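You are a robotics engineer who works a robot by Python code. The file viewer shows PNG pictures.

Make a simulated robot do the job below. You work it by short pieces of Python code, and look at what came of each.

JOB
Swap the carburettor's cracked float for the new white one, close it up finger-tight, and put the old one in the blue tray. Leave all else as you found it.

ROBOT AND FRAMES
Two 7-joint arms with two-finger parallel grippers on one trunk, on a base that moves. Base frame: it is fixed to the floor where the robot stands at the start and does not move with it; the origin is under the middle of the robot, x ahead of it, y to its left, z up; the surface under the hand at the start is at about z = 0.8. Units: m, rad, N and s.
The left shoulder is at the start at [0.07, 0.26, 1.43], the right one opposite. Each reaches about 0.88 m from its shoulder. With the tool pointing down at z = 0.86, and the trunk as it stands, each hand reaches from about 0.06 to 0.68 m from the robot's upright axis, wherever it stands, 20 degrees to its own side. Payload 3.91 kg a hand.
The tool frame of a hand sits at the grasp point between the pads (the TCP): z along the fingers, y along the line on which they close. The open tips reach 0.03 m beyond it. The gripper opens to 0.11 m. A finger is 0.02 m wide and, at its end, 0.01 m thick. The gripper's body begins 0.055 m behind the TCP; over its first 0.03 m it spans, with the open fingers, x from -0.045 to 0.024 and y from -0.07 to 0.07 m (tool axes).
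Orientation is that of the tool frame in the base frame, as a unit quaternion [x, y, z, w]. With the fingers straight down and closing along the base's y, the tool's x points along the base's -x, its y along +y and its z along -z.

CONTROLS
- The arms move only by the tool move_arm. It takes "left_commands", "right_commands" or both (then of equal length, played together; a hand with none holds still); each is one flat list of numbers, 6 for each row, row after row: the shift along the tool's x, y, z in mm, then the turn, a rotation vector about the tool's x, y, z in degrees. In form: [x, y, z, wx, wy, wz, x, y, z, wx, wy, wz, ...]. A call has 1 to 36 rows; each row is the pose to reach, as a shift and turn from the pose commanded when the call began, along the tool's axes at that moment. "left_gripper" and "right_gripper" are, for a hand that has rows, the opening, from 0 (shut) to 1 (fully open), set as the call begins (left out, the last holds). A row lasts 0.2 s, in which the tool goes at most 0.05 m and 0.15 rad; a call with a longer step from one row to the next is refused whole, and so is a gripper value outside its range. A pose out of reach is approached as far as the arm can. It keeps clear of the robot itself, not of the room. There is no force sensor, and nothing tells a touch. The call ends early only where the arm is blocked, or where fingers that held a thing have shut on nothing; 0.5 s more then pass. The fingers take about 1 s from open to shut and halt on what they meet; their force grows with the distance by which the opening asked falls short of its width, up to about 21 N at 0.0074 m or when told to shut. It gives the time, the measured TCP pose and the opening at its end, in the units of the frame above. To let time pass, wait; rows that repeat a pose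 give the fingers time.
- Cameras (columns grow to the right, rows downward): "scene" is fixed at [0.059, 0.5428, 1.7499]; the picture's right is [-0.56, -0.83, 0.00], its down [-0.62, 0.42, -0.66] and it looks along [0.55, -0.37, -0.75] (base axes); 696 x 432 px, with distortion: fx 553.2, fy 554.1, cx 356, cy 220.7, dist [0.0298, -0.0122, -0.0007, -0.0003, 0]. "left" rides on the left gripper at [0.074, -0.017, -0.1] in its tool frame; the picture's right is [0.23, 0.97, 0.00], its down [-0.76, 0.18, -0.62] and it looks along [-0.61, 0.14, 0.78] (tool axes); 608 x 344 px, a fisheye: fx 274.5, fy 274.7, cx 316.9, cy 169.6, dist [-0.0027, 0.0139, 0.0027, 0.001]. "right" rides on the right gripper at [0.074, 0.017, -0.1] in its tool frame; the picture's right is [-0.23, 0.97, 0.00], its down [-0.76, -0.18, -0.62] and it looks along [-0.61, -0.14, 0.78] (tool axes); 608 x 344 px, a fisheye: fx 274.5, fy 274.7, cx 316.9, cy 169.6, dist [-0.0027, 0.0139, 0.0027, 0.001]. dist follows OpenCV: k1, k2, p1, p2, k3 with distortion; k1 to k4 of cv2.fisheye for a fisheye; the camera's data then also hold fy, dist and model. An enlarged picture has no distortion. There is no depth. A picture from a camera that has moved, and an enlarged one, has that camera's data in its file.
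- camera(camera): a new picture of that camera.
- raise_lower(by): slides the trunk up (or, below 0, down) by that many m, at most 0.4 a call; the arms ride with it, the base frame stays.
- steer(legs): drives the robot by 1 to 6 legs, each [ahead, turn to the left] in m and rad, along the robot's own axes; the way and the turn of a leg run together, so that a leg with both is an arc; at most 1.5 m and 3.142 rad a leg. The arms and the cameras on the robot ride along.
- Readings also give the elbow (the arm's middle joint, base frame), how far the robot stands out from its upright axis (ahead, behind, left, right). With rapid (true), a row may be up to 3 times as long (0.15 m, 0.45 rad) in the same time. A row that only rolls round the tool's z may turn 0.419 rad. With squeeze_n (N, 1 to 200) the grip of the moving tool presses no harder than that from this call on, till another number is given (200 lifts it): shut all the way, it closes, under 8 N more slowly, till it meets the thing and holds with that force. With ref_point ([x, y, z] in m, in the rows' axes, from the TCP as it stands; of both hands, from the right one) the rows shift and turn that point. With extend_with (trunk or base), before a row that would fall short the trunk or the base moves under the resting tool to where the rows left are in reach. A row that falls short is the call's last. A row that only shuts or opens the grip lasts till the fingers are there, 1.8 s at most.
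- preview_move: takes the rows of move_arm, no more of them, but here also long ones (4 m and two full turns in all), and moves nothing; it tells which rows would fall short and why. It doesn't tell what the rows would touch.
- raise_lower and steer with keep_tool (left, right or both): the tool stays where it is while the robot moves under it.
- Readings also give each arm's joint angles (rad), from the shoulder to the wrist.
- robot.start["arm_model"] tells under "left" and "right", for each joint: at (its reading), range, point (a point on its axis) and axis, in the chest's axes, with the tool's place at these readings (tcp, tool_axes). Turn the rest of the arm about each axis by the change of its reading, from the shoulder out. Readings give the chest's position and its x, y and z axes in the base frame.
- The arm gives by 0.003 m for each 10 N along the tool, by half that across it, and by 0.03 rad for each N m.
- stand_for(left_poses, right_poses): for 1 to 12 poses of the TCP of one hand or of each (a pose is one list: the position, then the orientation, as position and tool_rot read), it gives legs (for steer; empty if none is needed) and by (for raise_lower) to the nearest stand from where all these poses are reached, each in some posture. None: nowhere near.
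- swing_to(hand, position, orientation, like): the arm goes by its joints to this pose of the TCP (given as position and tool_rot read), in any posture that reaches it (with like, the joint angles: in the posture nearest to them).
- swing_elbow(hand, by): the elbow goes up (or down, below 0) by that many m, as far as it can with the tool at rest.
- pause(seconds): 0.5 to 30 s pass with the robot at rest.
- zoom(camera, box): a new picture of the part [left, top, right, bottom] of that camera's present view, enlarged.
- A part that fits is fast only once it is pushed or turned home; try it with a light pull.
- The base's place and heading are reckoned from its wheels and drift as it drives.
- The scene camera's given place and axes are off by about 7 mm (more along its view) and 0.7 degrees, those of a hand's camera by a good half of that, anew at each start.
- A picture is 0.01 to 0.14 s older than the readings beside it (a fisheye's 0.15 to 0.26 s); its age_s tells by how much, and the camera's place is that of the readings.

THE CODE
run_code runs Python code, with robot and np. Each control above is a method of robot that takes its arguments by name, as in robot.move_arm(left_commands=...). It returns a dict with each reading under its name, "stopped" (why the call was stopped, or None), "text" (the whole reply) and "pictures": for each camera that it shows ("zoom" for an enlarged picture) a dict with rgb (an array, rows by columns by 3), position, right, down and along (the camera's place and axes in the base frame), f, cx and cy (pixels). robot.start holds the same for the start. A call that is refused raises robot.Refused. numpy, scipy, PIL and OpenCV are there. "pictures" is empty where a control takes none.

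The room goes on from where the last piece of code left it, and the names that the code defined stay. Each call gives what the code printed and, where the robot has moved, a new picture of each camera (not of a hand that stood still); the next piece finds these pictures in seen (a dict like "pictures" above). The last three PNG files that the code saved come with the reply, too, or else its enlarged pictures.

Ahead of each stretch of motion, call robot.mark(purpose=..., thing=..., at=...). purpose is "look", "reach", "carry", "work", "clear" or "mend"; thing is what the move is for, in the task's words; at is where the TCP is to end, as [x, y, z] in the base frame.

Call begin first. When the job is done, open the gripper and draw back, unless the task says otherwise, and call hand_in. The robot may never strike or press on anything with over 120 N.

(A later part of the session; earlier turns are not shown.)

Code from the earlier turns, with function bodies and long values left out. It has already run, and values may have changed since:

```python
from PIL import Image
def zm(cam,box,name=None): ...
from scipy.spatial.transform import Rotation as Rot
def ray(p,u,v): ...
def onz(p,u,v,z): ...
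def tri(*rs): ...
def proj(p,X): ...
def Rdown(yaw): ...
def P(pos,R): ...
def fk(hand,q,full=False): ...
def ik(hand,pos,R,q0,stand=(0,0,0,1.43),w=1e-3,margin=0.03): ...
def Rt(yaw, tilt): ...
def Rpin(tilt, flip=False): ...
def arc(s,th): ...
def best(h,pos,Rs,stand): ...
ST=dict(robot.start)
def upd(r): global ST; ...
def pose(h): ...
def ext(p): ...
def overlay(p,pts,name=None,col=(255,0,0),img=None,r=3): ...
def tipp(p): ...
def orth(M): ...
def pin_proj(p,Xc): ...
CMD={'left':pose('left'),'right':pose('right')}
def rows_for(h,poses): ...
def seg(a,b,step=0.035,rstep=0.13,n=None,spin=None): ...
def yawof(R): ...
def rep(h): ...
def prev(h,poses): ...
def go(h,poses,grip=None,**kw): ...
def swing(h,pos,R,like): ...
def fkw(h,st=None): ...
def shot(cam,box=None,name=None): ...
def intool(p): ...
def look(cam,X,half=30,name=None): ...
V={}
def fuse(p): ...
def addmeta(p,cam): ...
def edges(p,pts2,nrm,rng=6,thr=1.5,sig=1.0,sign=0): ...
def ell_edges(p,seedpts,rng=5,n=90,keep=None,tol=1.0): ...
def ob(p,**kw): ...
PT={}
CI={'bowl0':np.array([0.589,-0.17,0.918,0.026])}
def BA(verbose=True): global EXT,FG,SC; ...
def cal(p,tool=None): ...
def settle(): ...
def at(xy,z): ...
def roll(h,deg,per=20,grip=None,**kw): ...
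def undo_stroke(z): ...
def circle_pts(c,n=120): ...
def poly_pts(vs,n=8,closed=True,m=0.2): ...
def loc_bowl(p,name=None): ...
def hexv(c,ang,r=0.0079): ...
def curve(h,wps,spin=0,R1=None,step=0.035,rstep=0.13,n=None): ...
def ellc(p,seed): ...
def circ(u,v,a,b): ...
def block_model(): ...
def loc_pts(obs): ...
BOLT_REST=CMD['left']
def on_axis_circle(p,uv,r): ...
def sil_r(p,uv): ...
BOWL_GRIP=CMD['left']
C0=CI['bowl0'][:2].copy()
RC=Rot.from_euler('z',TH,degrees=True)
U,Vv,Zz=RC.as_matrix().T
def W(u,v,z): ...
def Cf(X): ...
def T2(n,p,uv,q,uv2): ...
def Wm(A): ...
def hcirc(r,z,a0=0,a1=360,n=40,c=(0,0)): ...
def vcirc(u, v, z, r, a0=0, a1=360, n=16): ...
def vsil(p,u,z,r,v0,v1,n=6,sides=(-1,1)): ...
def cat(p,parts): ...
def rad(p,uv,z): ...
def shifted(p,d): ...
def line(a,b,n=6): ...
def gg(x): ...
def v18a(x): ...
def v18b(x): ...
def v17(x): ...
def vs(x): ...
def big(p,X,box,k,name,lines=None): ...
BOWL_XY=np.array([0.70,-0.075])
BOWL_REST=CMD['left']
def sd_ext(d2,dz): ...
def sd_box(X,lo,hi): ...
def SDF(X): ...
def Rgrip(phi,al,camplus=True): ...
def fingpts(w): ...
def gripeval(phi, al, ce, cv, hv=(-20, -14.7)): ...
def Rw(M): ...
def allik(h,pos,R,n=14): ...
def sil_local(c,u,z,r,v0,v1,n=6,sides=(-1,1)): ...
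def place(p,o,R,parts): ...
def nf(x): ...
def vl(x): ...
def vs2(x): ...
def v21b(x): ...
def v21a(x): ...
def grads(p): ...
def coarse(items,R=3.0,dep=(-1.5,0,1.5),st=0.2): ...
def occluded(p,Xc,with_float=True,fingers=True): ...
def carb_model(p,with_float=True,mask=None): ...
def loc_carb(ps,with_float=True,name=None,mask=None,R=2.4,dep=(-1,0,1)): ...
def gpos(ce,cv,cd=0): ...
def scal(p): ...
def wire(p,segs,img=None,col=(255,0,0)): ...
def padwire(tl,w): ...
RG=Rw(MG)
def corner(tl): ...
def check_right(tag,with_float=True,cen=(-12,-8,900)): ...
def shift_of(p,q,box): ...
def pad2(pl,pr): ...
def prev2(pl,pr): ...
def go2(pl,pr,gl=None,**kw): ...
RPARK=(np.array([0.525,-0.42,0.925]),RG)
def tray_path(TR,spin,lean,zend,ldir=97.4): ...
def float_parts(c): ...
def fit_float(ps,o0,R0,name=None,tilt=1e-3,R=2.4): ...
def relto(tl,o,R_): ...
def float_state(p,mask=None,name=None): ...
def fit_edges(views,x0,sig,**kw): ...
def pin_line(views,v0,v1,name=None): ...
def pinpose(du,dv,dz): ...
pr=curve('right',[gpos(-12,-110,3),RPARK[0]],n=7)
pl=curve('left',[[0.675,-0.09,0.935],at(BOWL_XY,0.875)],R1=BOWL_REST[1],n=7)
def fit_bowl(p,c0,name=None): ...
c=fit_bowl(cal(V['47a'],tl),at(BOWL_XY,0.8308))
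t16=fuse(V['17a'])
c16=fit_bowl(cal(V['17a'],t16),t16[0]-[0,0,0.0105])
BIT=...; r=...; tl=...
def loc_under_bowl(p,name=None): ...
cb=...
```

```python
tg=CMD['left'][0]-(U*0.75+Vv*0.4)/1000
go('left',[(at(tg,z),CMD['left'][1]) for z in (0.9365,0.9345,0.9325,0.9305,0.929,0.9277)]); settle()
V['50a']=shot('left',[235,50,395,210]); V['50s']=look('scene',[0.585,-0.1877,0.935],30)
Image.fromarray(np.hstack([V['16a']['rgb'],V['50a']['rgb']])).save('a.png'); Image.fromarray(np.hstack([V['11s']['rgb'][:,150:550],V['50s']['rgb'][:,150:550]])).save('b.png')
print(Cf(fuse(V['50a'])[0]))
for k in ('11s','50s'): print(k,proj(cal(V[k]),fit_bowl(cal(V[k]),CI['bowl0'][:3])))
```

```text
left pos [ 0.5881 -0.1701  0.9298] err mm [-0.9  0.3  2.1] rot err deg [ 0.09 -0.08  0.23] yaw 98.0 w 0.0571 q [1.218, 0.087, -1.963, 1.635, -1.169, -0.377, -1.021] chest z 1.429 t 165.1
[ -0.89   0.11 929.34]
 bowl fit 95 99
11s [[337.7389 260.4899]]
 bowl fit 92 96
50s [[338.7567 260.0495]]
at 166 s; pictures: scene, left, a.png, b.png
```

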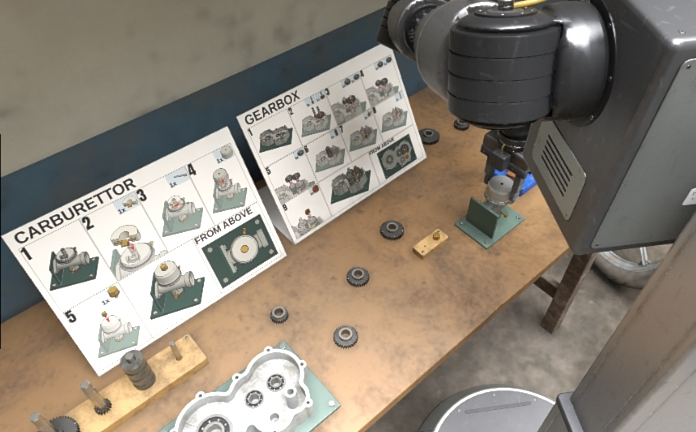

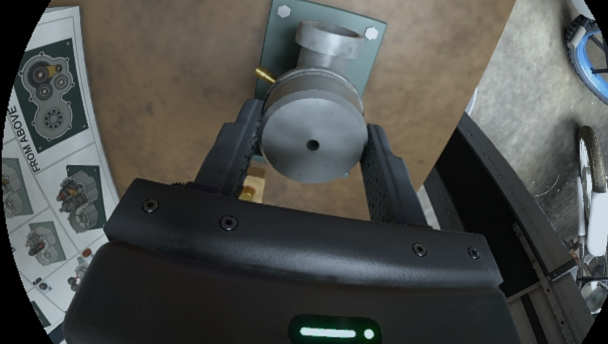

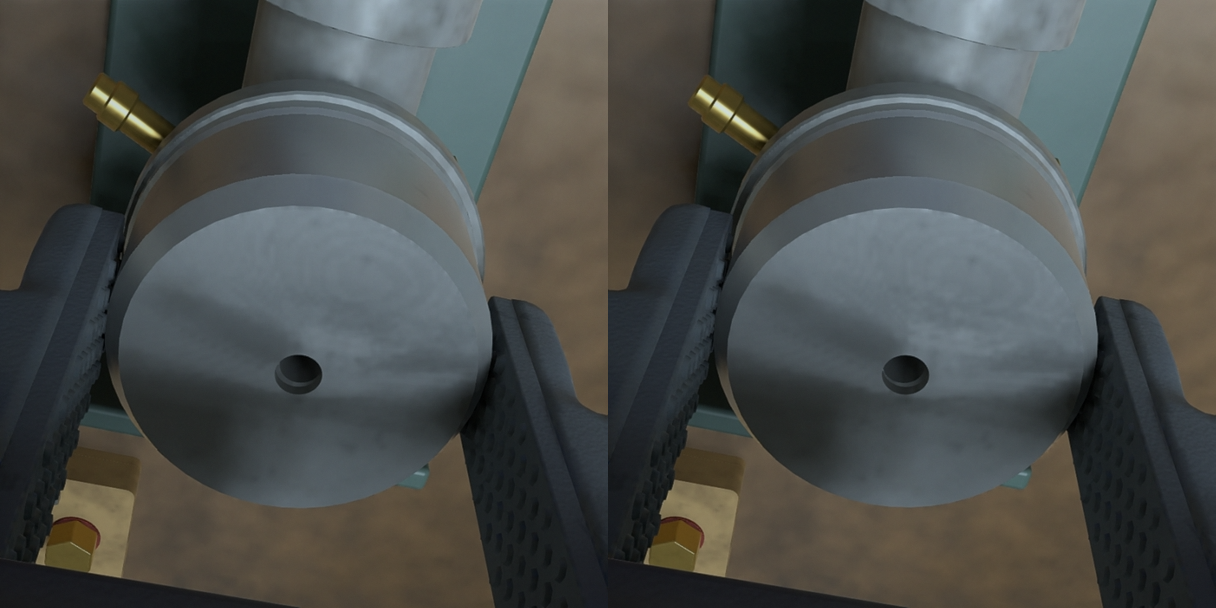

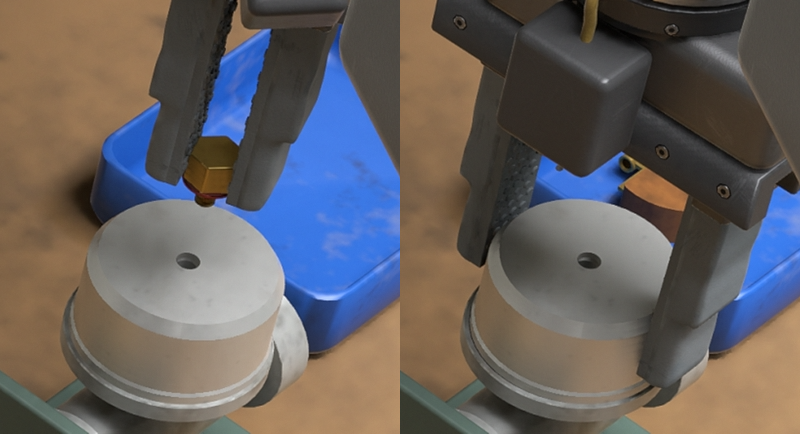

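```python
robot.mark(purpose='clear',thing='float bowl',at=list(at(C0,0.96)))
go('left',[(at(tg+U*0.0003,0.929),CMD['left'][1])],grip=0.072)
go('left',seg(CMD['left'],(at(C0,0.96),CMD['left'][1]),n=2))
robot.mark(purpose='reach',thing='bowl bolt',at=list(BOLT_REST[0]))
path=curve('left',[[0.599,-0.10,0.968],[0.609,-0.035,0.925],at(PT['big'],0.872)],spin=180,rstep=0.145)
r=prev('left',path)
if 'every row' in r['text']:
    go('left',path,grip=0.028); settle()
    V['51a']=shot('left',[255,15,395,155],'a.png'); V['51b']=look('left',at(PT['big'],0.825),30,'b.png'); V['51s']=look('scene',[0.585,-0.1877,0.935],30,'c.png')
    print(proj(cal(V['51s']),fit_bowl(cal(V['51s']),CI['bowl0'][:3])))
    tl=fuse(V['51b']); p=cal(V['51b'],tl)
    def fit_hex(p,c0,ang,name=None,sig=(1,1,0.3,5)):
        def vf(x): return (p,)+poly_pts(hexv(c0+x[:3]/1000,ang+x[3]),8)
        d=coarse([vf(np.zeros(4))],R=2,dep=(0,)); x,k,n=fit_edges([vf],np.r_[-d,0],sig,rngs=(8,5,3),name=name); print(' hex',k,n); return c0+x[:3]/1000,ang+x[3]
    c,an=fit_hex(p,at(PT['big'],0.8274),277.8,'b.png'); c=onz(p,*proj(p,c)[0],0.8274); print(c,an,tl[0])
```

```text
left pos [ 0.5882 -0.1704  0.9295] err mm [-1.1 -0.   0.5] rot err deg [-0.    0.    0.23] yaw 98.0 w 0.0717 q [1.218, 0.087, -1.963, 1.635, -1.169, -0.377, -1.021] chest z 1.4281 t 166.3
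left pos [ 0.5889 -0.1701  0.9602] err mm [-0.5 -0.3  0.2] rot err deg [-0.08 -0.09  0.07] yaw 97.9 w 0.0717 q [1.271, 0.099, -1.929, 1.724, -1.23, -0.354, -0.942] chest z 1.4282 t 167.1
every row is in reach
left pos [ 0.6116 -0.023   0.8718] err mm [ 1.1  1.  -0.2] rot err deg [-0.15 -0.17  0.07] yaw -82.1 w 0.0274 q [0.941, 0.51, -1.785, 1.772, -1.131, -0.641, 1.758] chest z 1.4297 t 171.9
 bowl fit 99 102
[[338.7324 260.0926]]
 hex 24 32
[ 0.6109 -0.0234  0.8274] 277.37731952856774 [ 0.6113 -0.0235  0.8724]
at 172 s; pictures: scene, left, a.png, c.png, b.png
```

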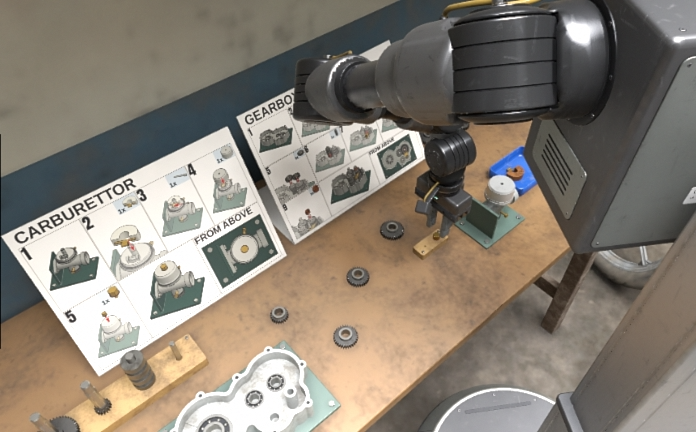

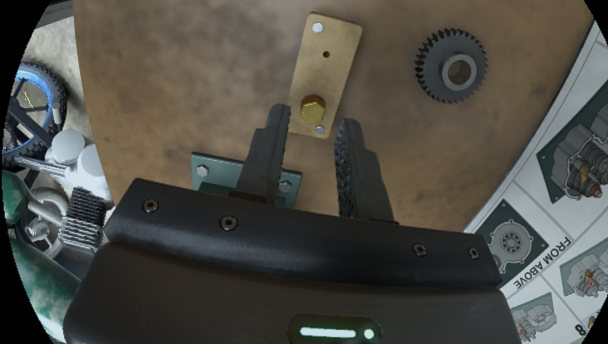

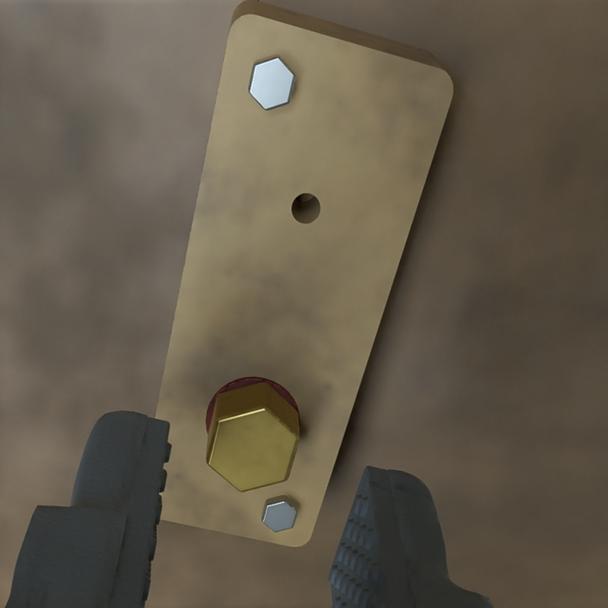

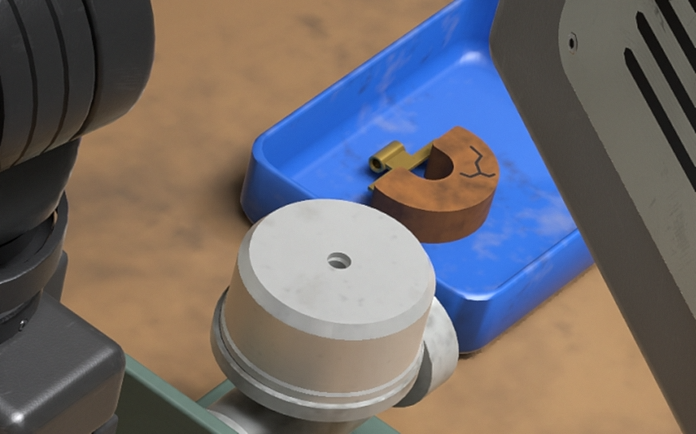

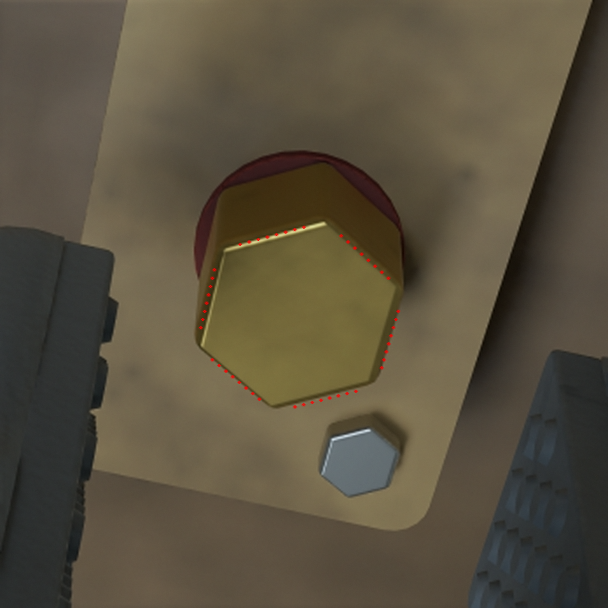

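```python
RB=Rdown(277.5)
go('left',seg(CMD['left'],([0.6102,-0.0239,0.849],RB),n=3))
go('left',[CMD['left']],grip=0)
if 0.012<ST['left_gripper_width']<0.0142:
    robot.mark(purpose='carry',thing='bowl bolt back into the carburettor',at=list(at(C0,0.955)))
    path=[(at(CMD['left'][0]-[0.0003,0,0],z),RB) for z in (0.853,0.86,0.875)]
    keep=CMD['left']; CMD['left']=path[-1]; path+=curve('left',[[0.609,-0.034,0.925],[0.601,-0.09,0.975],at(C0,0.98)],spin=20.3); CMD['left']=keep
    r=prev('left',path)
    if 'every row' in r['text']:
        go('left',path); settle()
        V['52a']=look('left',at(C0,0.94),55,'a.png'); V['52s']=look('scene',[0.585,-0.1877,0.935],30,'b.png')
        tl=loc_bowl(V['52a'])[0]; print(Cf(tl[0]),Cf(fuse(V['52a'])[0]))
        for k in ('11a','52a'):
            t_=fuse(V[k]); p=cal(V[k],t_); c,an=fit_hex(p,t_[0]-[0,0,0.0213],297.8,'c.png'); c=onz(p,*proj(p,c)[0],t_[0][2]-0.0213); print(k,t_[1].inv().apply(c-t_[0])*1000,an)
```

```text
left pos [ 0.61   -0.0229  0.8475] err mm [-0.2  1.  -1.5] rot err deg [-0.24 -0.1   0.2 ] yaw -82.3 w 0.0274 q [0.899, 0.497, -1.794, 1.698, -1.058, -0.648, 1.672] chest z 1.4297 t 173.4
left pos [ 0.6101 -0.023   0.8475] err mm [-0.1  0.9 -1.5] rot err deg [-0.24 -0.1   0.2 ] yaw -82.3 w 0.013 q [0.899, 0.497, -1.794, 1.698, -1.058, -0.648, 1.67] chest z 1.4297 t 174.2
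every row is in reach
left pos [ 0.5881 -0.1695  0.9797] err mm [-1.3  0.3 -0.3] rot err deg [ 0.12  0.2  -0.22] yaw -62.4 w 0.013 q [1.33, 0.096, -1.944, 1.777, -1.225, -0.312, 2.595] chest z 1.4293 t 176.8
[  0.39   0.79 980.51] [ -0.56   0.23 980.42]
 hex 25 34
11a [-0.1746 -0.1204 21.3   ] 297.48553322488664
 hex 31 33
52a [-0.267  -0.1523 21.3013] 297.38187169209147
at 177 s; pictures: scene, left, a.png, b.png, c.png
```

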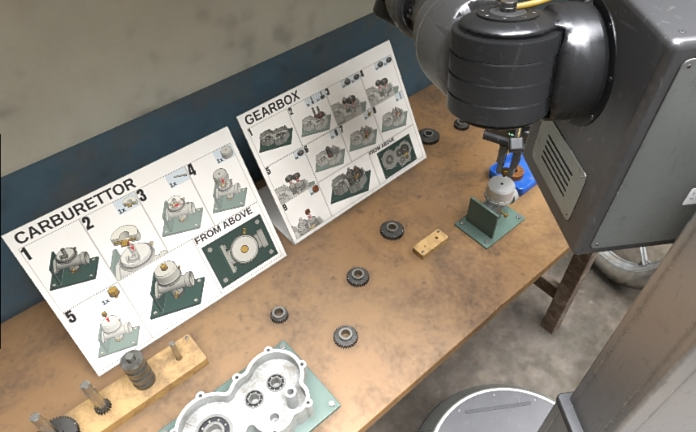

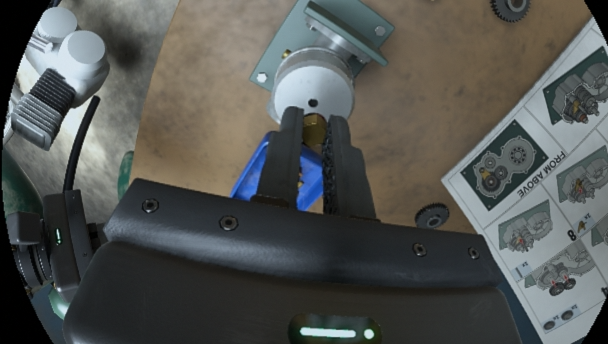

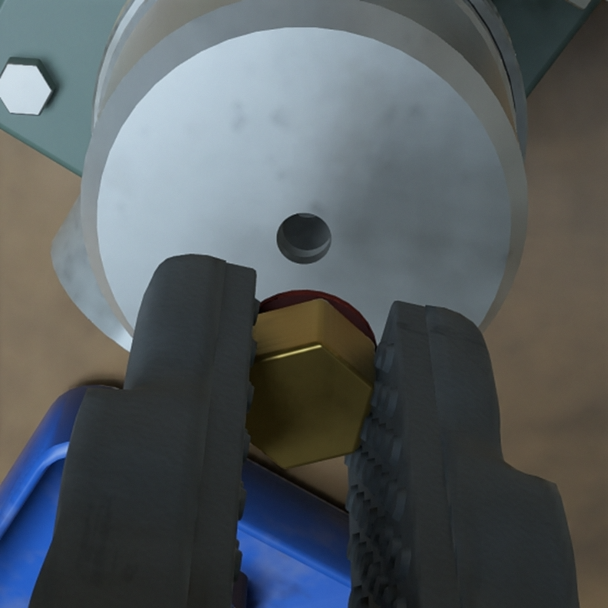

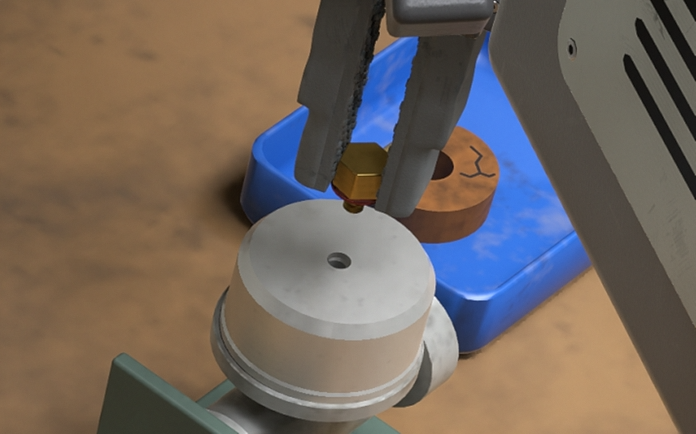

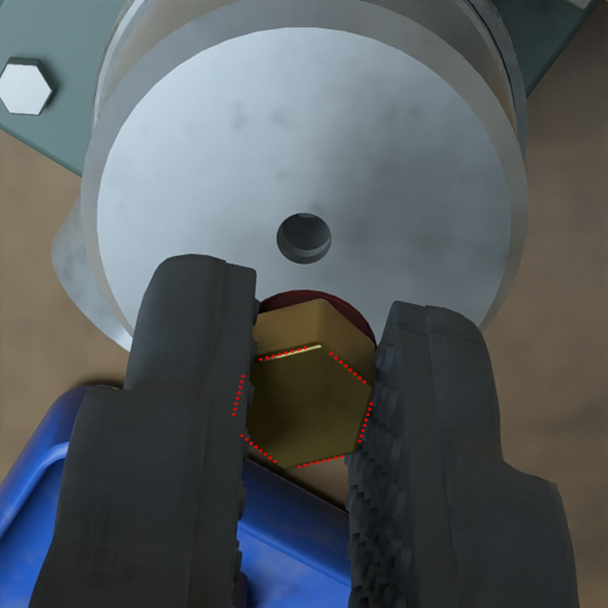

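```python
RB=CMD['left'][1]
go('left',seg(CMD['left'],(W(-0.2,-0.4,961),RB),n=3)); settle()
V['53a']=look('left',at(C0,0.925),55,'a.png'); tl=loc_bowl(V['53a'])[0]
tip=Cf(tl[0]+tl[1].apply([-0.0001,-0.0002,0.040])); print('tip against the bowl',tip)
if np.hypot(*tip[:2])<1.2:
    tg=CMD['left'][0]-(U*(tip[0]-0.1)+Vv*(tip[1]-0.15))/1000*0.9
    go('left',[(at(tg,z),RB) for z in (0.9595,0.958,0.9565,0.955,0.9538,0.9528)]); settle()
    V['54a']=look('left',at(C0,0.925),55,'b.png'); V['54s']=look('scene',[0.585,-0.1877,0.925],30,'c.png'); tl=loc_bowl(V['54a'])[0]; print(Cf(tl[0]),Cf(CMD['left'][0]))
```

```text
left pos [ 0.5902 -0.1694  0.9606] err mm [ 0.9  0.8 -0.4] rot err deg [-0.08  0.31 -0.22] yaw -62.4 w 0.013 q [1.293, 0.094, -1.96, 1.728, -1.197, -0.337, 2.548] chest z 1.4293 t 178.3
tip against the bowl [ -0.24  -0.28 921.23]
left pos [ 0.59   -0.1687  0.9538] err mm [0.5 1.1 1. ] rot err deg [-0.04  0.16 -0.22] yaw -62.4 w 0.013 q [1.279, 0.094, -1.965, 1.712, -1.185, -0.344, 2.531] chest z 1.4293 t 180.2
[  0.41   0.6  954.63] [  0.11  -0.01 952.8 ]
at 181 s; pictures: scene, left, a.png, b.png, c.png
```

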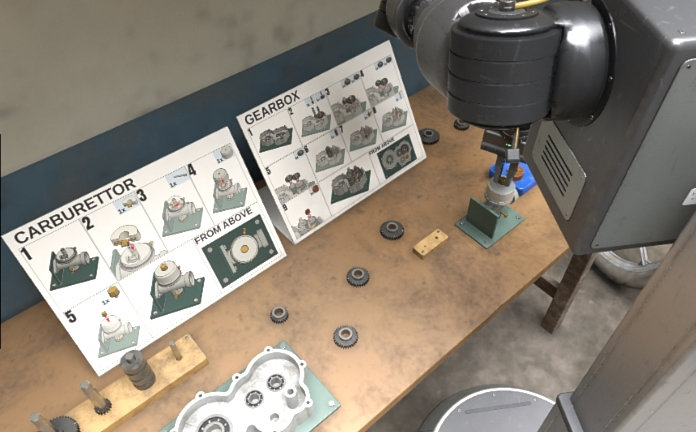

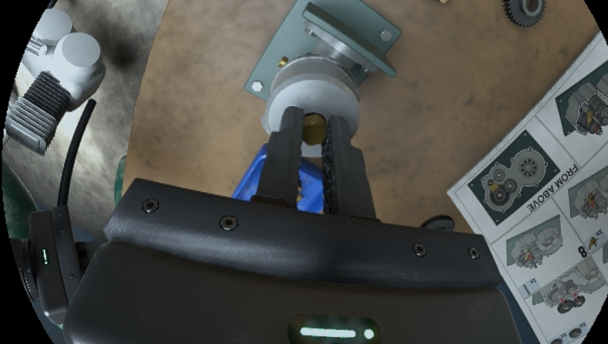

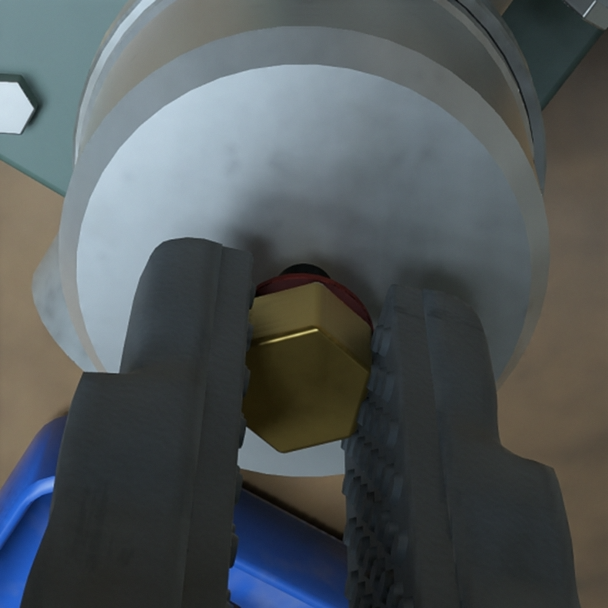

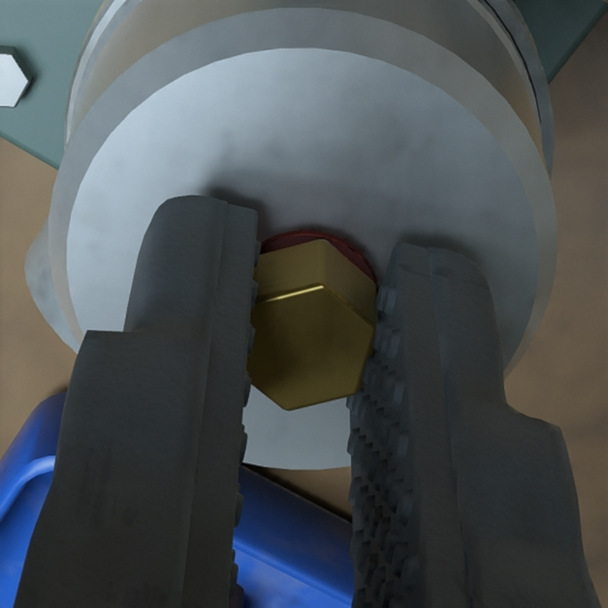

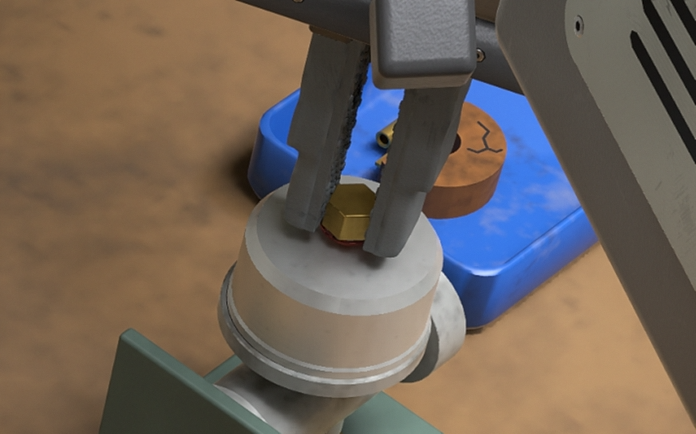

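```python
def hex_state(p,name=None):
    tl=loc_bowl(p)[0]; q=cal(p,tl); y=yawof(tl[1]); best=None
    def vf(x):
        vs_=hexv(at(C0,0.929+x[0]/1000)+tl[1].apply([0,x[2]/1000,0]),y+x[1]); X,T=poly_pts([vs_[5],vs_[0],vs_[1]],10,False,0.15); return q,X,T
    for z0 in (0,1.5,3,4.5):
        x,k,n=fit_edges([vf],[z0,0,0],[3,6,0.4],rngs=(8,4,2.5))
        _,X,T=vf(x); A=proj(q,X); t=proj(q,X+T*1e-4)-A; t/=np.linalg.norm(t,axis=1)[:,None]; u,v=np.round(A).astype(int).T
        sc=sum(np.abs(gx[v,u]*(-t[:,1])+gy[v,u]*t[:,0]) for gx,gy in grads(q)).sum()
        if best is None or sc>best[0]: best=(sc,x,k,n)
    x=best[1]
    if name: overlay(q,vf(x)[1],name,r=1)
    print('hand',Cf(tl[0]),'hex top %.2f'%(929+x[0]),'hex angle %.1f'%((y+x[1])%60),'lag %.1f'%x[1],best[2:]); return x
for k in ('3a','5a','6a','7a','8a','9a','54a'): print(k,end=' '); hex_state(V[k])
robot.mark(purpose='work',thing='screw the bowl bolt in finger-tight',at=list(at(C0,0.9505)))
go('left',[(W(0,0,952.6),Rot.from_euler('z',-8,degrees=True)*CMD['left'][1])])
roll('left',-292,per=15); settle()
V['55a']=look('left',at(C0,0.925),55); hex_state(V['55a'],'a.png'); V['55s']=look('scene',[0.585,-0.1877,0.925],30,'c.png')
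```

```text
3a hand [ -0.82   0.04 975.2 ] hex top 928.91 hex angle 37.5 lag -0.4 (np.int64(20), 20)
5a hand [  0.03  -0.4  951.18] hex top 929.18 hex angle 7.0 lag -0.7 (np.int64(17), 17)
6a hand [  0.04   0.29 951.45] hex top 929.65 hex angle 56.9 lag -0.8 (np.int64(18), 18)
7a hand [  0.13   0.11 951.71] hex top 930.53 hex angle 57.1 lag -0.7 (np.int64(17), 17)
8a hand [ -0.08   0.7  952.74] hex top 931.21 hex angle 57.0 lag -1.1 (np.int64(18), 18)
9a hand [  0.19  -0.07 954.08] hex top 932.17 hex angle 57.5 lag -0.3 (np.int64(17), 18)
54a hand [  0.41   0.6  954.63] hex top 932.65 hex angle 57.4 lag -0.1 (np.int64(17), 17)
left pos [ 0.5899 -0.1688  0.9537] err mm [0.5 1.  1.1] rot err deg [-0.   -0.    0.15] yaw -70.0 w 0.013 q [1.288, 0.086, -1.981, 1.71, -1.176, -0.337, 2.405] chest z 1.4293 t 181.3
left pos [ 0.5886 -0.1701  0.9529] err mm [-0.8 -0.3  0.3] rot err deg [ 0.11 -0.   -0.09] yaw -2.3 w 0.013 q [1.438, -0.01, -2.241, 1.738, -0.927, -0.234, -2.594] chest z 1.4309 t 185.7
hand [  0.08   0.46 953.67] hex top 932.21 hex angle 56.4 lag -1.3 (np.int64(17), 17)
at 186 s; pictures: scene, left, a.png, c.png
```

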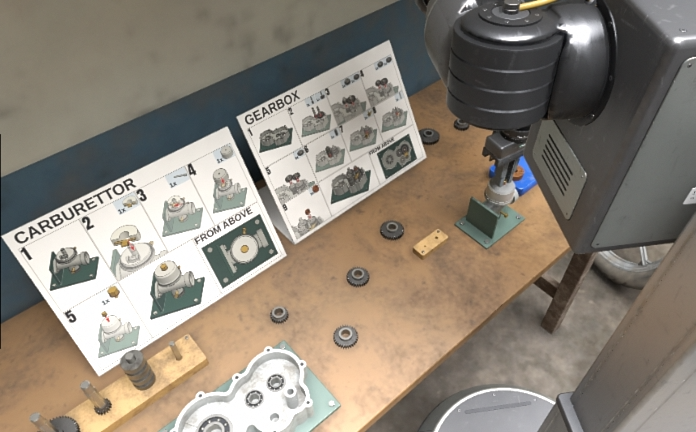

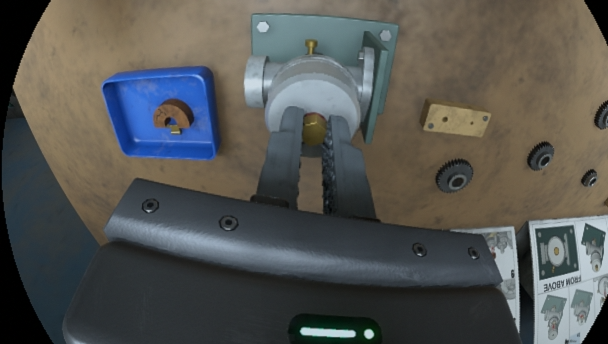

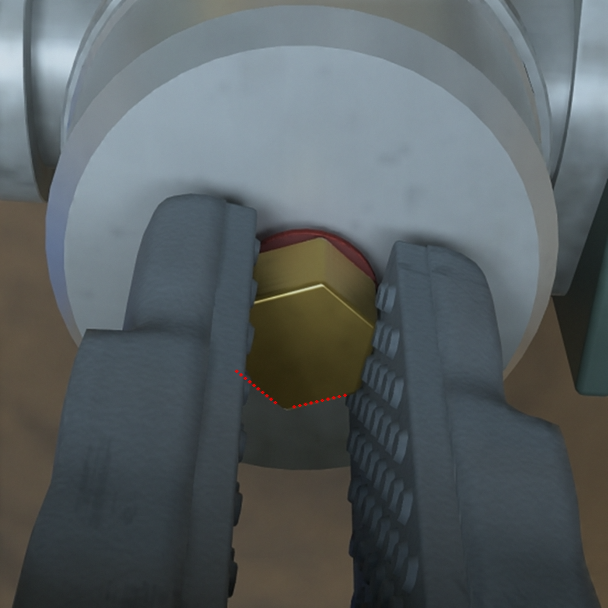

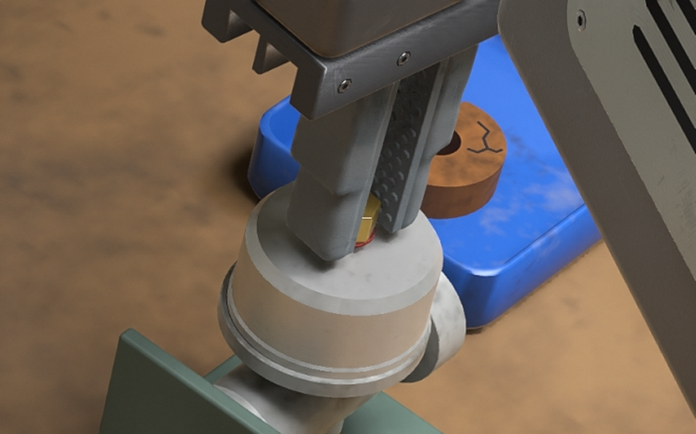

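```python
def rewind(z):
    go('left',[(W(0,0,z),CMD['left'][1])],grip=0.024)
    roll('left',300,per=23.5)
    go('left',[CMD['left']],grip=0)
def do_stroke(z,deg=300):
    rewind(z)
    go('left',[(W(0,0,z-0.8),Rot.from_euler('z',-8,degrees=True)*CMD['left'][1])])
    roll('left',-(deg-8),per=19.5); settle()
hz=3.2
for i,z in enumerate((953.2,952.4,951.5)):
    do_stroke(z)
    V['56a%d'%i]=look('left',at(C0,0.925),55); x=hex_state(V['56a%d'%i],'a.png')
    if ST['left_gripper_width']>0.0138 or x[0]>hz-0.3 or x[0]<1.1: break
    hz=x[0]
V['56s']=look('scene',[0.585,-0.1877,0.925],30,'c.png')
```

```text
left pos [ 0.5908 -0.1693  0.9532] err mm [1.4 0.5 0. ] rot err deg [ 0.11 -0.   -0.32] yaw -2.5 w 0.0241 q [1.438, -0.009, -2.243, 1.74, -0.927, -0.234, -2.597] chest z 1.4306 t 186.8
left pos [ 0.5913 -0.1697  0.9534] err mm [1.9 0.1 0.2] rot err deg [ 0.14 -0.22  0.1 ] yaw -62.1 w 0.0241 q [1.255, 0.099, -1.93, 1.698, -1.222, -0.361, 2.522] chest z 1.4301 t 189.9
left pos [ 0.5904 -0.1699  0.9535] err mm [ 1.  -0.1  0.3] rot err deg [0.16 0.04 0.1 ] yaw -62.1 w 0.013 q [1.253, 0.099, -1.93, 1.696, -1.222, -0.361, 2.522] chest z 1.4301 t 190.7
left pos [ 0.5904 -0.1699  0.9535] err mm [ 1.  -0.1  1.1] rot err deg [ 0.16  0.03 -0.01] yaw -70.2 w 0.013 q [1.262, 0.096, -1.944, 1.698, -1.206, -0.354, 2.382] chest z 1.4303 t 191.3
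left pos [ 0.5895 -0.1707  0.9524] err mm [ 0.1 -0.9 -0. ] rot err deg [ 0.11 -0.12 -0.09] yaw -2.3 w 0.013 q [1.445, -0.017, -2.257, 1.738, -0.913, -0.23, -2.588] chest z 1.4302 t 194.8
hand [  0.34   0.44 952.27] hex top 931.43 hex angle 56.8 lag -1.0 (np.int64(17), 17)
left pos [ 0.5897 -0.1711  0.9523] err mm [ 0.3 -1.3 -0.1] rot err deg [ 0.11 -0.12  0.02] yaw -2.2 w 0.0239 q [1.445, -0.019, -2.257, 1.737, -0.913, -0.23, -2.587] chest z 1.4293 t 195.9
left pos [ 0.5908 -0.1714  0.9527] err mm [ 1.4 -1.6  0.3] rot err deg [0.06 0.1  0.19] yaw -62.0 w 0.0239 q [1.225, 0.108, -1.883, 1.688, -1.26, -0.38, 2.505] chest z 1.4298 t 199.0
left pos [ 0.5909 -0.1705  0.9525] err mm [ 1.5 -0.7  0.1] rot err deg [-0.   -0.    0.35] yaw -61.8 w 0.0131 q [1.223, 0.108, -1.885, 1.688, -1.26, -0.382, 2.506] chest z 1.4298 t 199.8
left pos [ 0.5908 -0.1706  0.9525] err mm [ 1.4 -0.8  0.9] rot err deg [-0.03  0.16  0.15] yaw -70.0 w 0.0131 q [1.232, 0.106, -1.899, 1.689, -1.246, -0.375, 2.368] chest z 1.4298 t 200.4
left pos [ 0.5899 -0.1709  0.9516] err mm [ 0.5 -1.1  0. ] rot err deg [ 0.11 -0.23  0.14] yaw -2.1 w 0.0131 q [1.445, -0.019, -2.257, 1.738, -0.913, -0.234, -2.583] chest z 1.4301 t 203.9
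hand [  1.11   0.32 951.38] hex top 930.44 hex angle 56.6 lag -1.3 (np.int64(17), 19)
left pos [ 0.5899 -0.17    0.9529] err mm [ 0.5 -0.2  1.4] rot err deg [ 0.11 -0.23  0.14] yaw -2.1 w 0.0239 q [1.447, -0.019, -2.257, 1.742, -0.915, -0.234, -2.58] chest z 1.4301 t 205.1
left pos [ 0.5898 -0.1695  0.9507] err mm [ 0.4  0.3 -0.8] rot err deg [ 0.1  -0.06  0.35] yaw -61.8 w 0.0239 q [1.21, 0.113, -1.862, 1.686, -1.281, -0.396, 2.501] chest z 1.43 t 208.1
left pos [ 0.5893 -0.1702  0.9517] err mm [-0.1 -0.4  0.2] rot err deg [-0.   -0.    0.35] yaw -61.8 w 0.0129 q [1.208, 0.113, -1.862, 1.686, -1.279, -0.394, 2.498] chest z 1.43 t 208.9
left pos [ 0.5893 -0.1702  0.9517] err mm [-0.1 -0.4  1. ] rot err deg [-0.   -0.    0.15] yaw -70.0 w 0.0129 q [1.227, 0.108, -1.895, 1.689, -1.25, -0.38, 2.367] chest z 1.4299 t 209.6
left pos [ 0.5895 -0.1708  0.9505] err mm [ 0.1 -1.  -0.2] rot err deg [-0.   -0.11  0.02] yaw -2.2 w 0.0129 q [1.442, -0.017, -2.258, 1.735, -0.909, -0.236, -2.588] chest z 1.4303 t 213.1
hand [  0.28   0.49 950.84] hex top 929.77 hex angle 57.2 lag -0.6 (np.int64(17), 17)
at 214 s; pictures: scene, a.png, c.png
```

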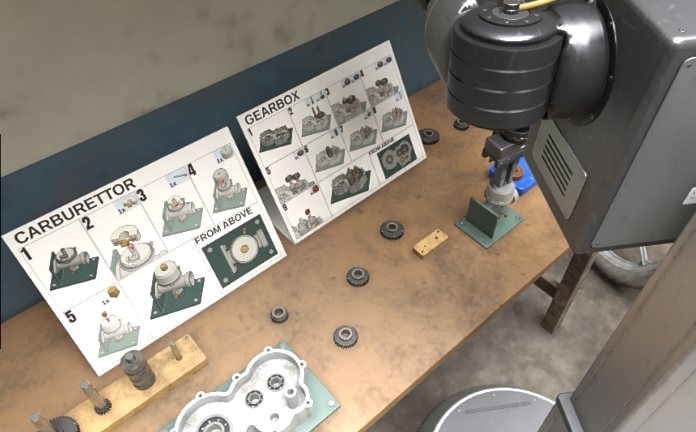

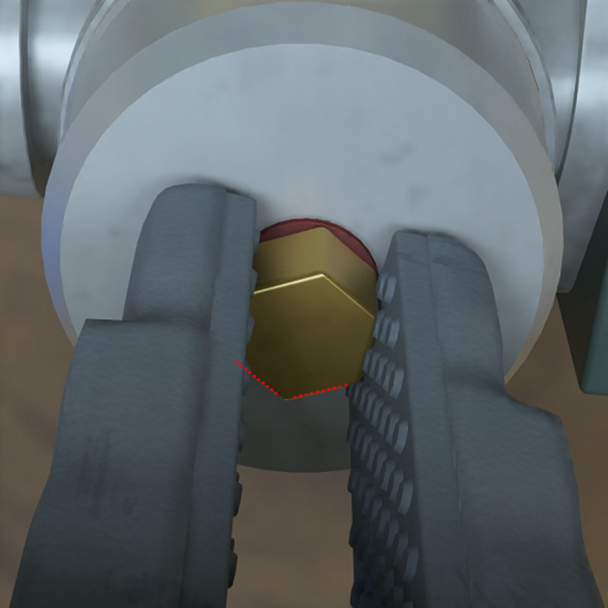

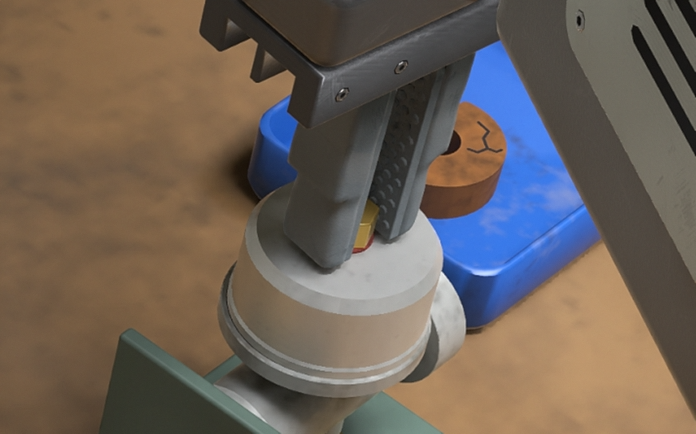

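```python
rewind(950.8)
go('left',[(W(0,0,950.2),Rot.from_euler('z',-8,degrees=True)*CMD['left'][1])])
roll('left',-172,per=17.2); turned=180
def tight_check():
    settle(); p=look('left',at(C0,0.925),55); V['57_%d'%turned]=p; print('turned',turned,'wrist lag %.2f'%np.degrees((fuse(p)[1]*CMD['left'][1].inv()).as_rotvec())[2],'w',ST['left_gripper_width'],end=' '); return hex_state(p,'a.png')
x=tight_check()
if x[0]>0.12 and x[1]<1 and ST['left_gripper_width']<0.0135:
    roll('left',-50,per=8.4); turned+=50; x=tight_check()
```

```text
left pos [ 0.5879 -0.1703  0.9487] err mm [-1.5 -0.5 -2.1] rot err deg [-0.   -0.11 -0.09] yaw -2.3 w 0.0241 q [1.44, -0.021, -2.258, 1.733, -0.911, -0.234, -2.588] chest z 1.4303 t 214.4
left pos [ 0.5906 -0.1692  0.9503] err mm [ 1.2  0.6 -0.5] rot err deg [ 0.14 -0.22  0.04] yaw -62.2 w 0.0241 q [1.213, 0.112, -1.876, 1.688, -1.271, -0.396, 2.501] chest z 1.4302 t 217.5
left pos [ 0.5903 -0.1695  0.9502] err mm [ 0.9  0.3 -0.6] rot err deg [ 0.04 -0.16  0.04] yaw -62.2 w 0.0129 q [1.213, 0.112, -1.876, 1.688, -1.269, -0.394, 2.499] chest z 1.4302 t 218.3
left pos [ 0.5904 -0.1695  0.9502] err mm [1.  0.3 0. ] rot err deg [ 0.09 -0.07 -0.1 ] yaw -70.3 w 0.0129 q [1.222, 0.108, -1.89, 1.689, -1.255, -0.387, 2.361] chest z 1.4302 t 219.0
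left pos [ 0.5906 -0.1702  0.9502] err mm [ 1.2 -0.4  0. ] rot err deg [ 0.06  0.1  -0.47] yaw 117.3 w 0.0129 q [1.429, -0.009, -2.239, 1.73, -0.927, -0.239, -0.511] chest z 1.4311 t 221.4
turned 180 wrist lag -0.50 w 0.0129 hand [  0.28  -0.26 950.79] hex top 929.52 hex angle 57.5 lag 0.2 (np.int64(17), 18)
left pos [ 0.59   -0.1707  0.9497] err mm [ 0.6 -0.9 -0.5] rot err deg [-0.16  0.03 -0.07] yaw 67.7 w 0.0129 q [1.415, 0.003, -2.215, 1.728, -0.948, -0.25, -1.391] chest z 1.4305 t 223.4
turned 230 wrist lag -0.08 w 0.0129 hand [ -0.2   -0.   950.64] hex top 929.54 hex angle 7.8 lag 0.1 (np.int64(17), 18)
at 224 s; pictures: scene, left, a.png
```

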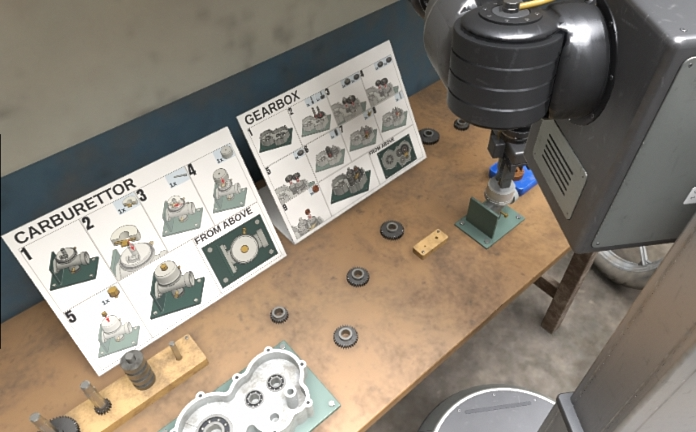

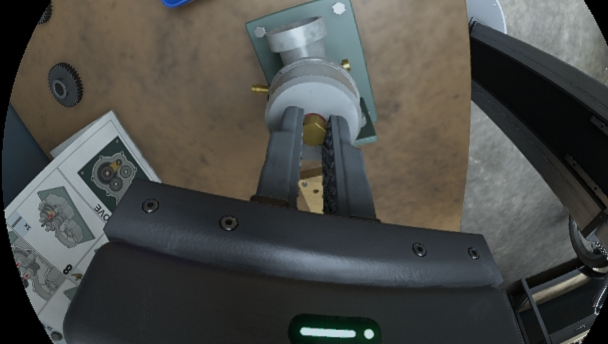

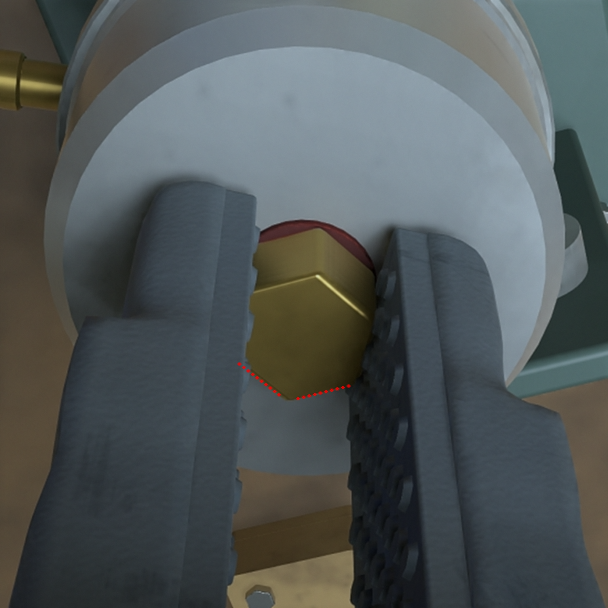

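```python
roll('left',-30,per=6); turned+=30; x=tight_check()
V['58a']=look('left',at(C0,0.925),40); Image.fromarray(np.hstack([V['4a']['rgb'],V['58a']['rgb']])).save('b.png')
```

```text
left pos [ 0.5899 -0.1704  0.9496] err mm [ 0.5 -0.6 -0.6] rot err deg [0.07 0.15 0.27] yaw 38.1 w 0.013 q [1.426, -0.002, -2.229, 1.73, -0.934, -0.239, -1.902] chest z 1.43 t 225.3
turned 260 wrist lag 0.18 w 0.013 hand [ -0.12   0.28 950.63] hex top 929.34 hex angle 40.1 lag 2.2 (np.int64(18), 18)
at 226 s; pictures: scene, left, a.png, b.png
```

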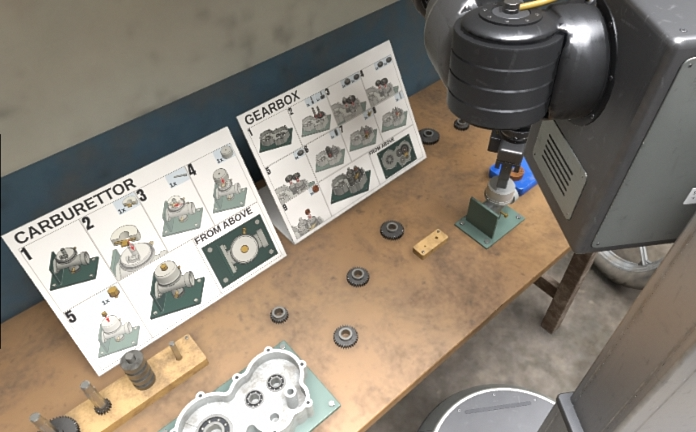

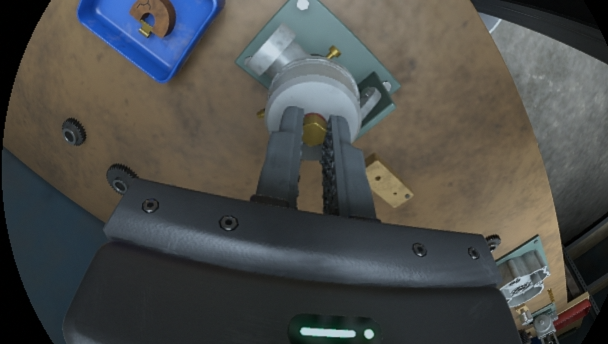

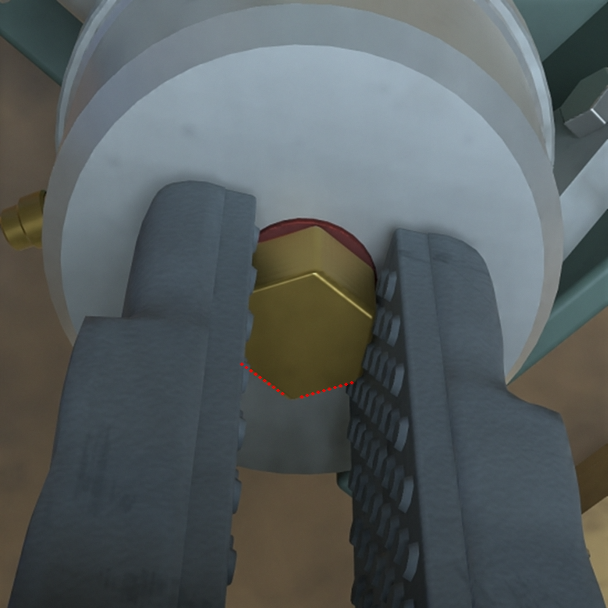

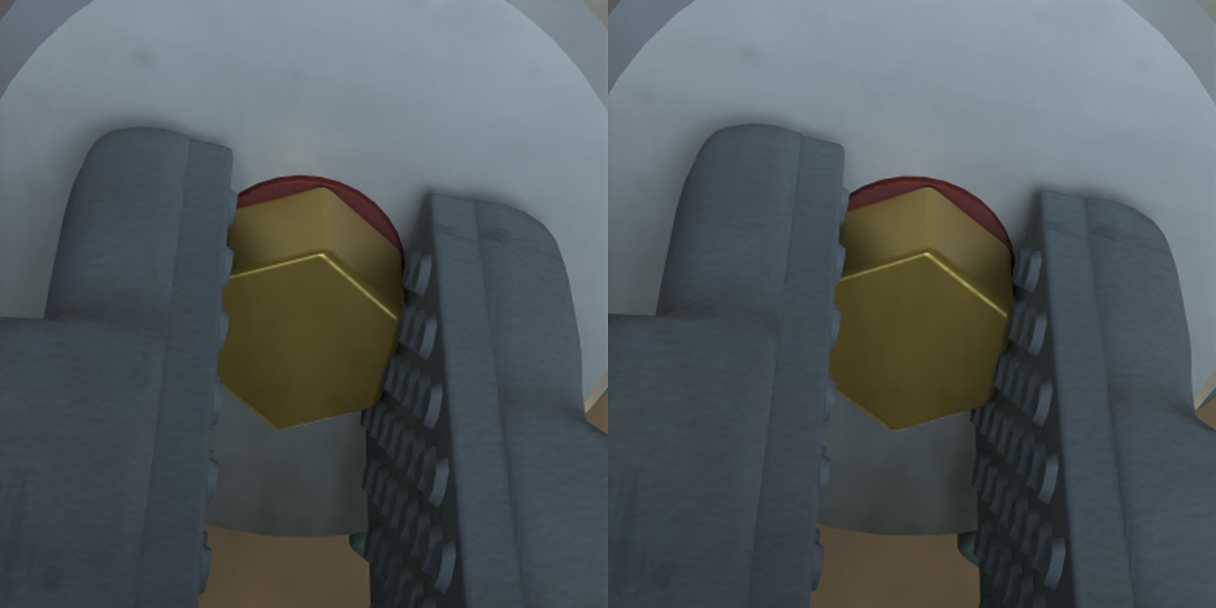

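```python
roll('left',-8,per=2.7); turned+=8; x=tight_check()
V['59a']=look('left',at(C0,0.925),40); Image.fromarray(np.hstack([V['4a']['rgb'],V['59a']['rgb']])).save('b.png')
```

```text
left pos [ 0.5901 -0.1698  0.9501] err mm [ 0.7 -0.  -0.1] rot err deg [0.   0.   0.33] yaw 30.1 w 0.0133 q [1.401, 0.014, -2.19, 1.724, -0.972, -0.257, -2.059] chest z 1.4305 t 226.9
turned 268 wrist lag 0.18 w 0.0133 hand [  0.26   0.5  950.63] hex top 929.27 hex angle 35.9 lag 5.9 (np.int64(19), 20)
at 227 s; pictures: scene, left, a.png, b.png
```

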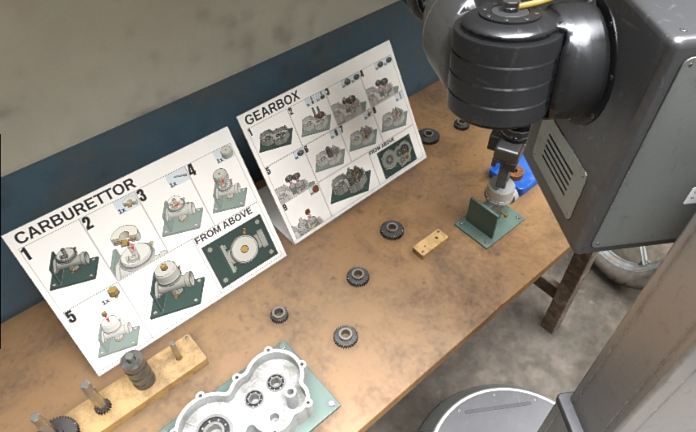

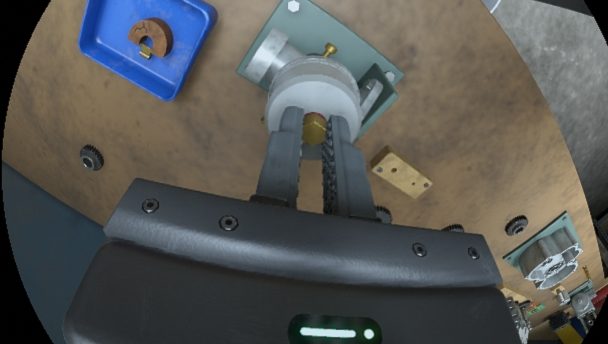

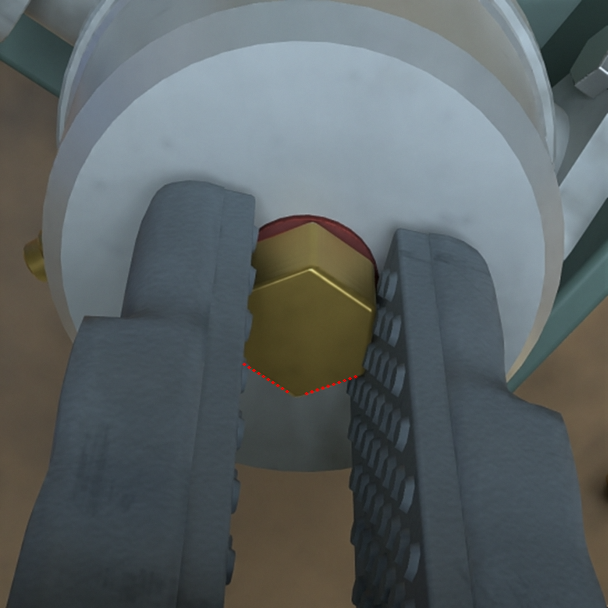

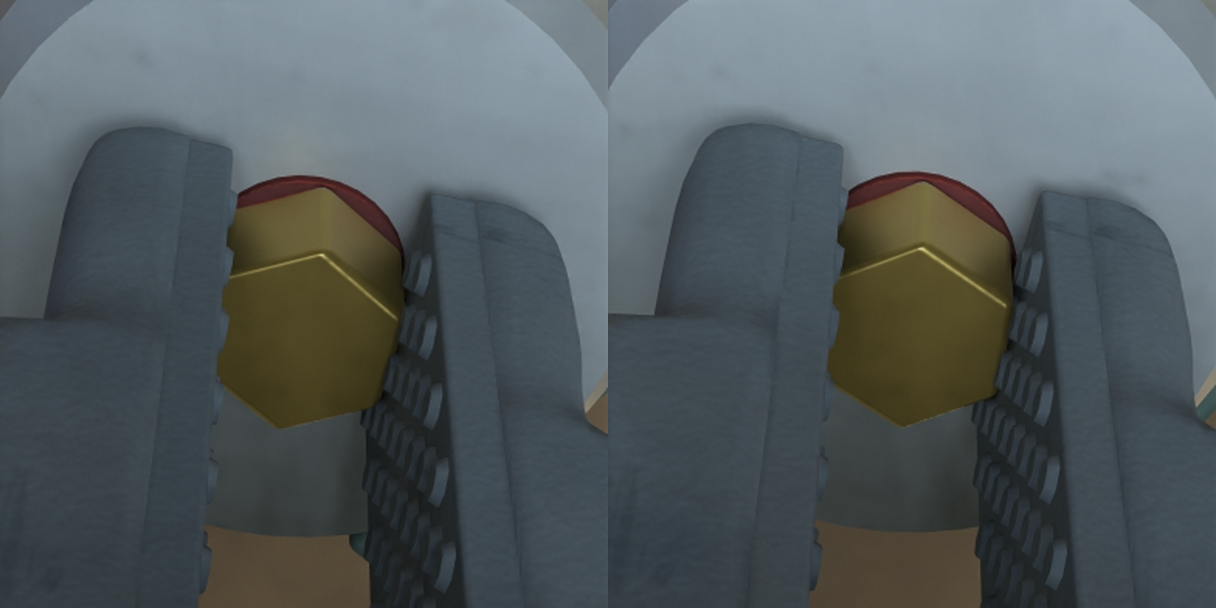

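```python
roll('left',-7,per=2.4); turned+=7; x=tight_check()
V['60a']=look('left',at(C0,0.925),40,'b.png')
```

```text
left pos [ 0.5904 -0.1696  0.9501] err mm [ 1.   0.2 -0.1] rot err deg [-0.16  0.2   0.27] yaw 23.1 w 0.0142 q [1.412, 0.007, -2.21, 1.726, -0.953, -0.248, -2.175] chest z 1.4305 t 228.3
turned 275 wrist lag 0.24 w 0.0141 hand [  0.61   0.59 950.57] hex top 929.17 hex angle 34.9 lag 11.9 (np.int64(20), 20)
at 229 s; pictures: scene, left, a.png, b.png
```

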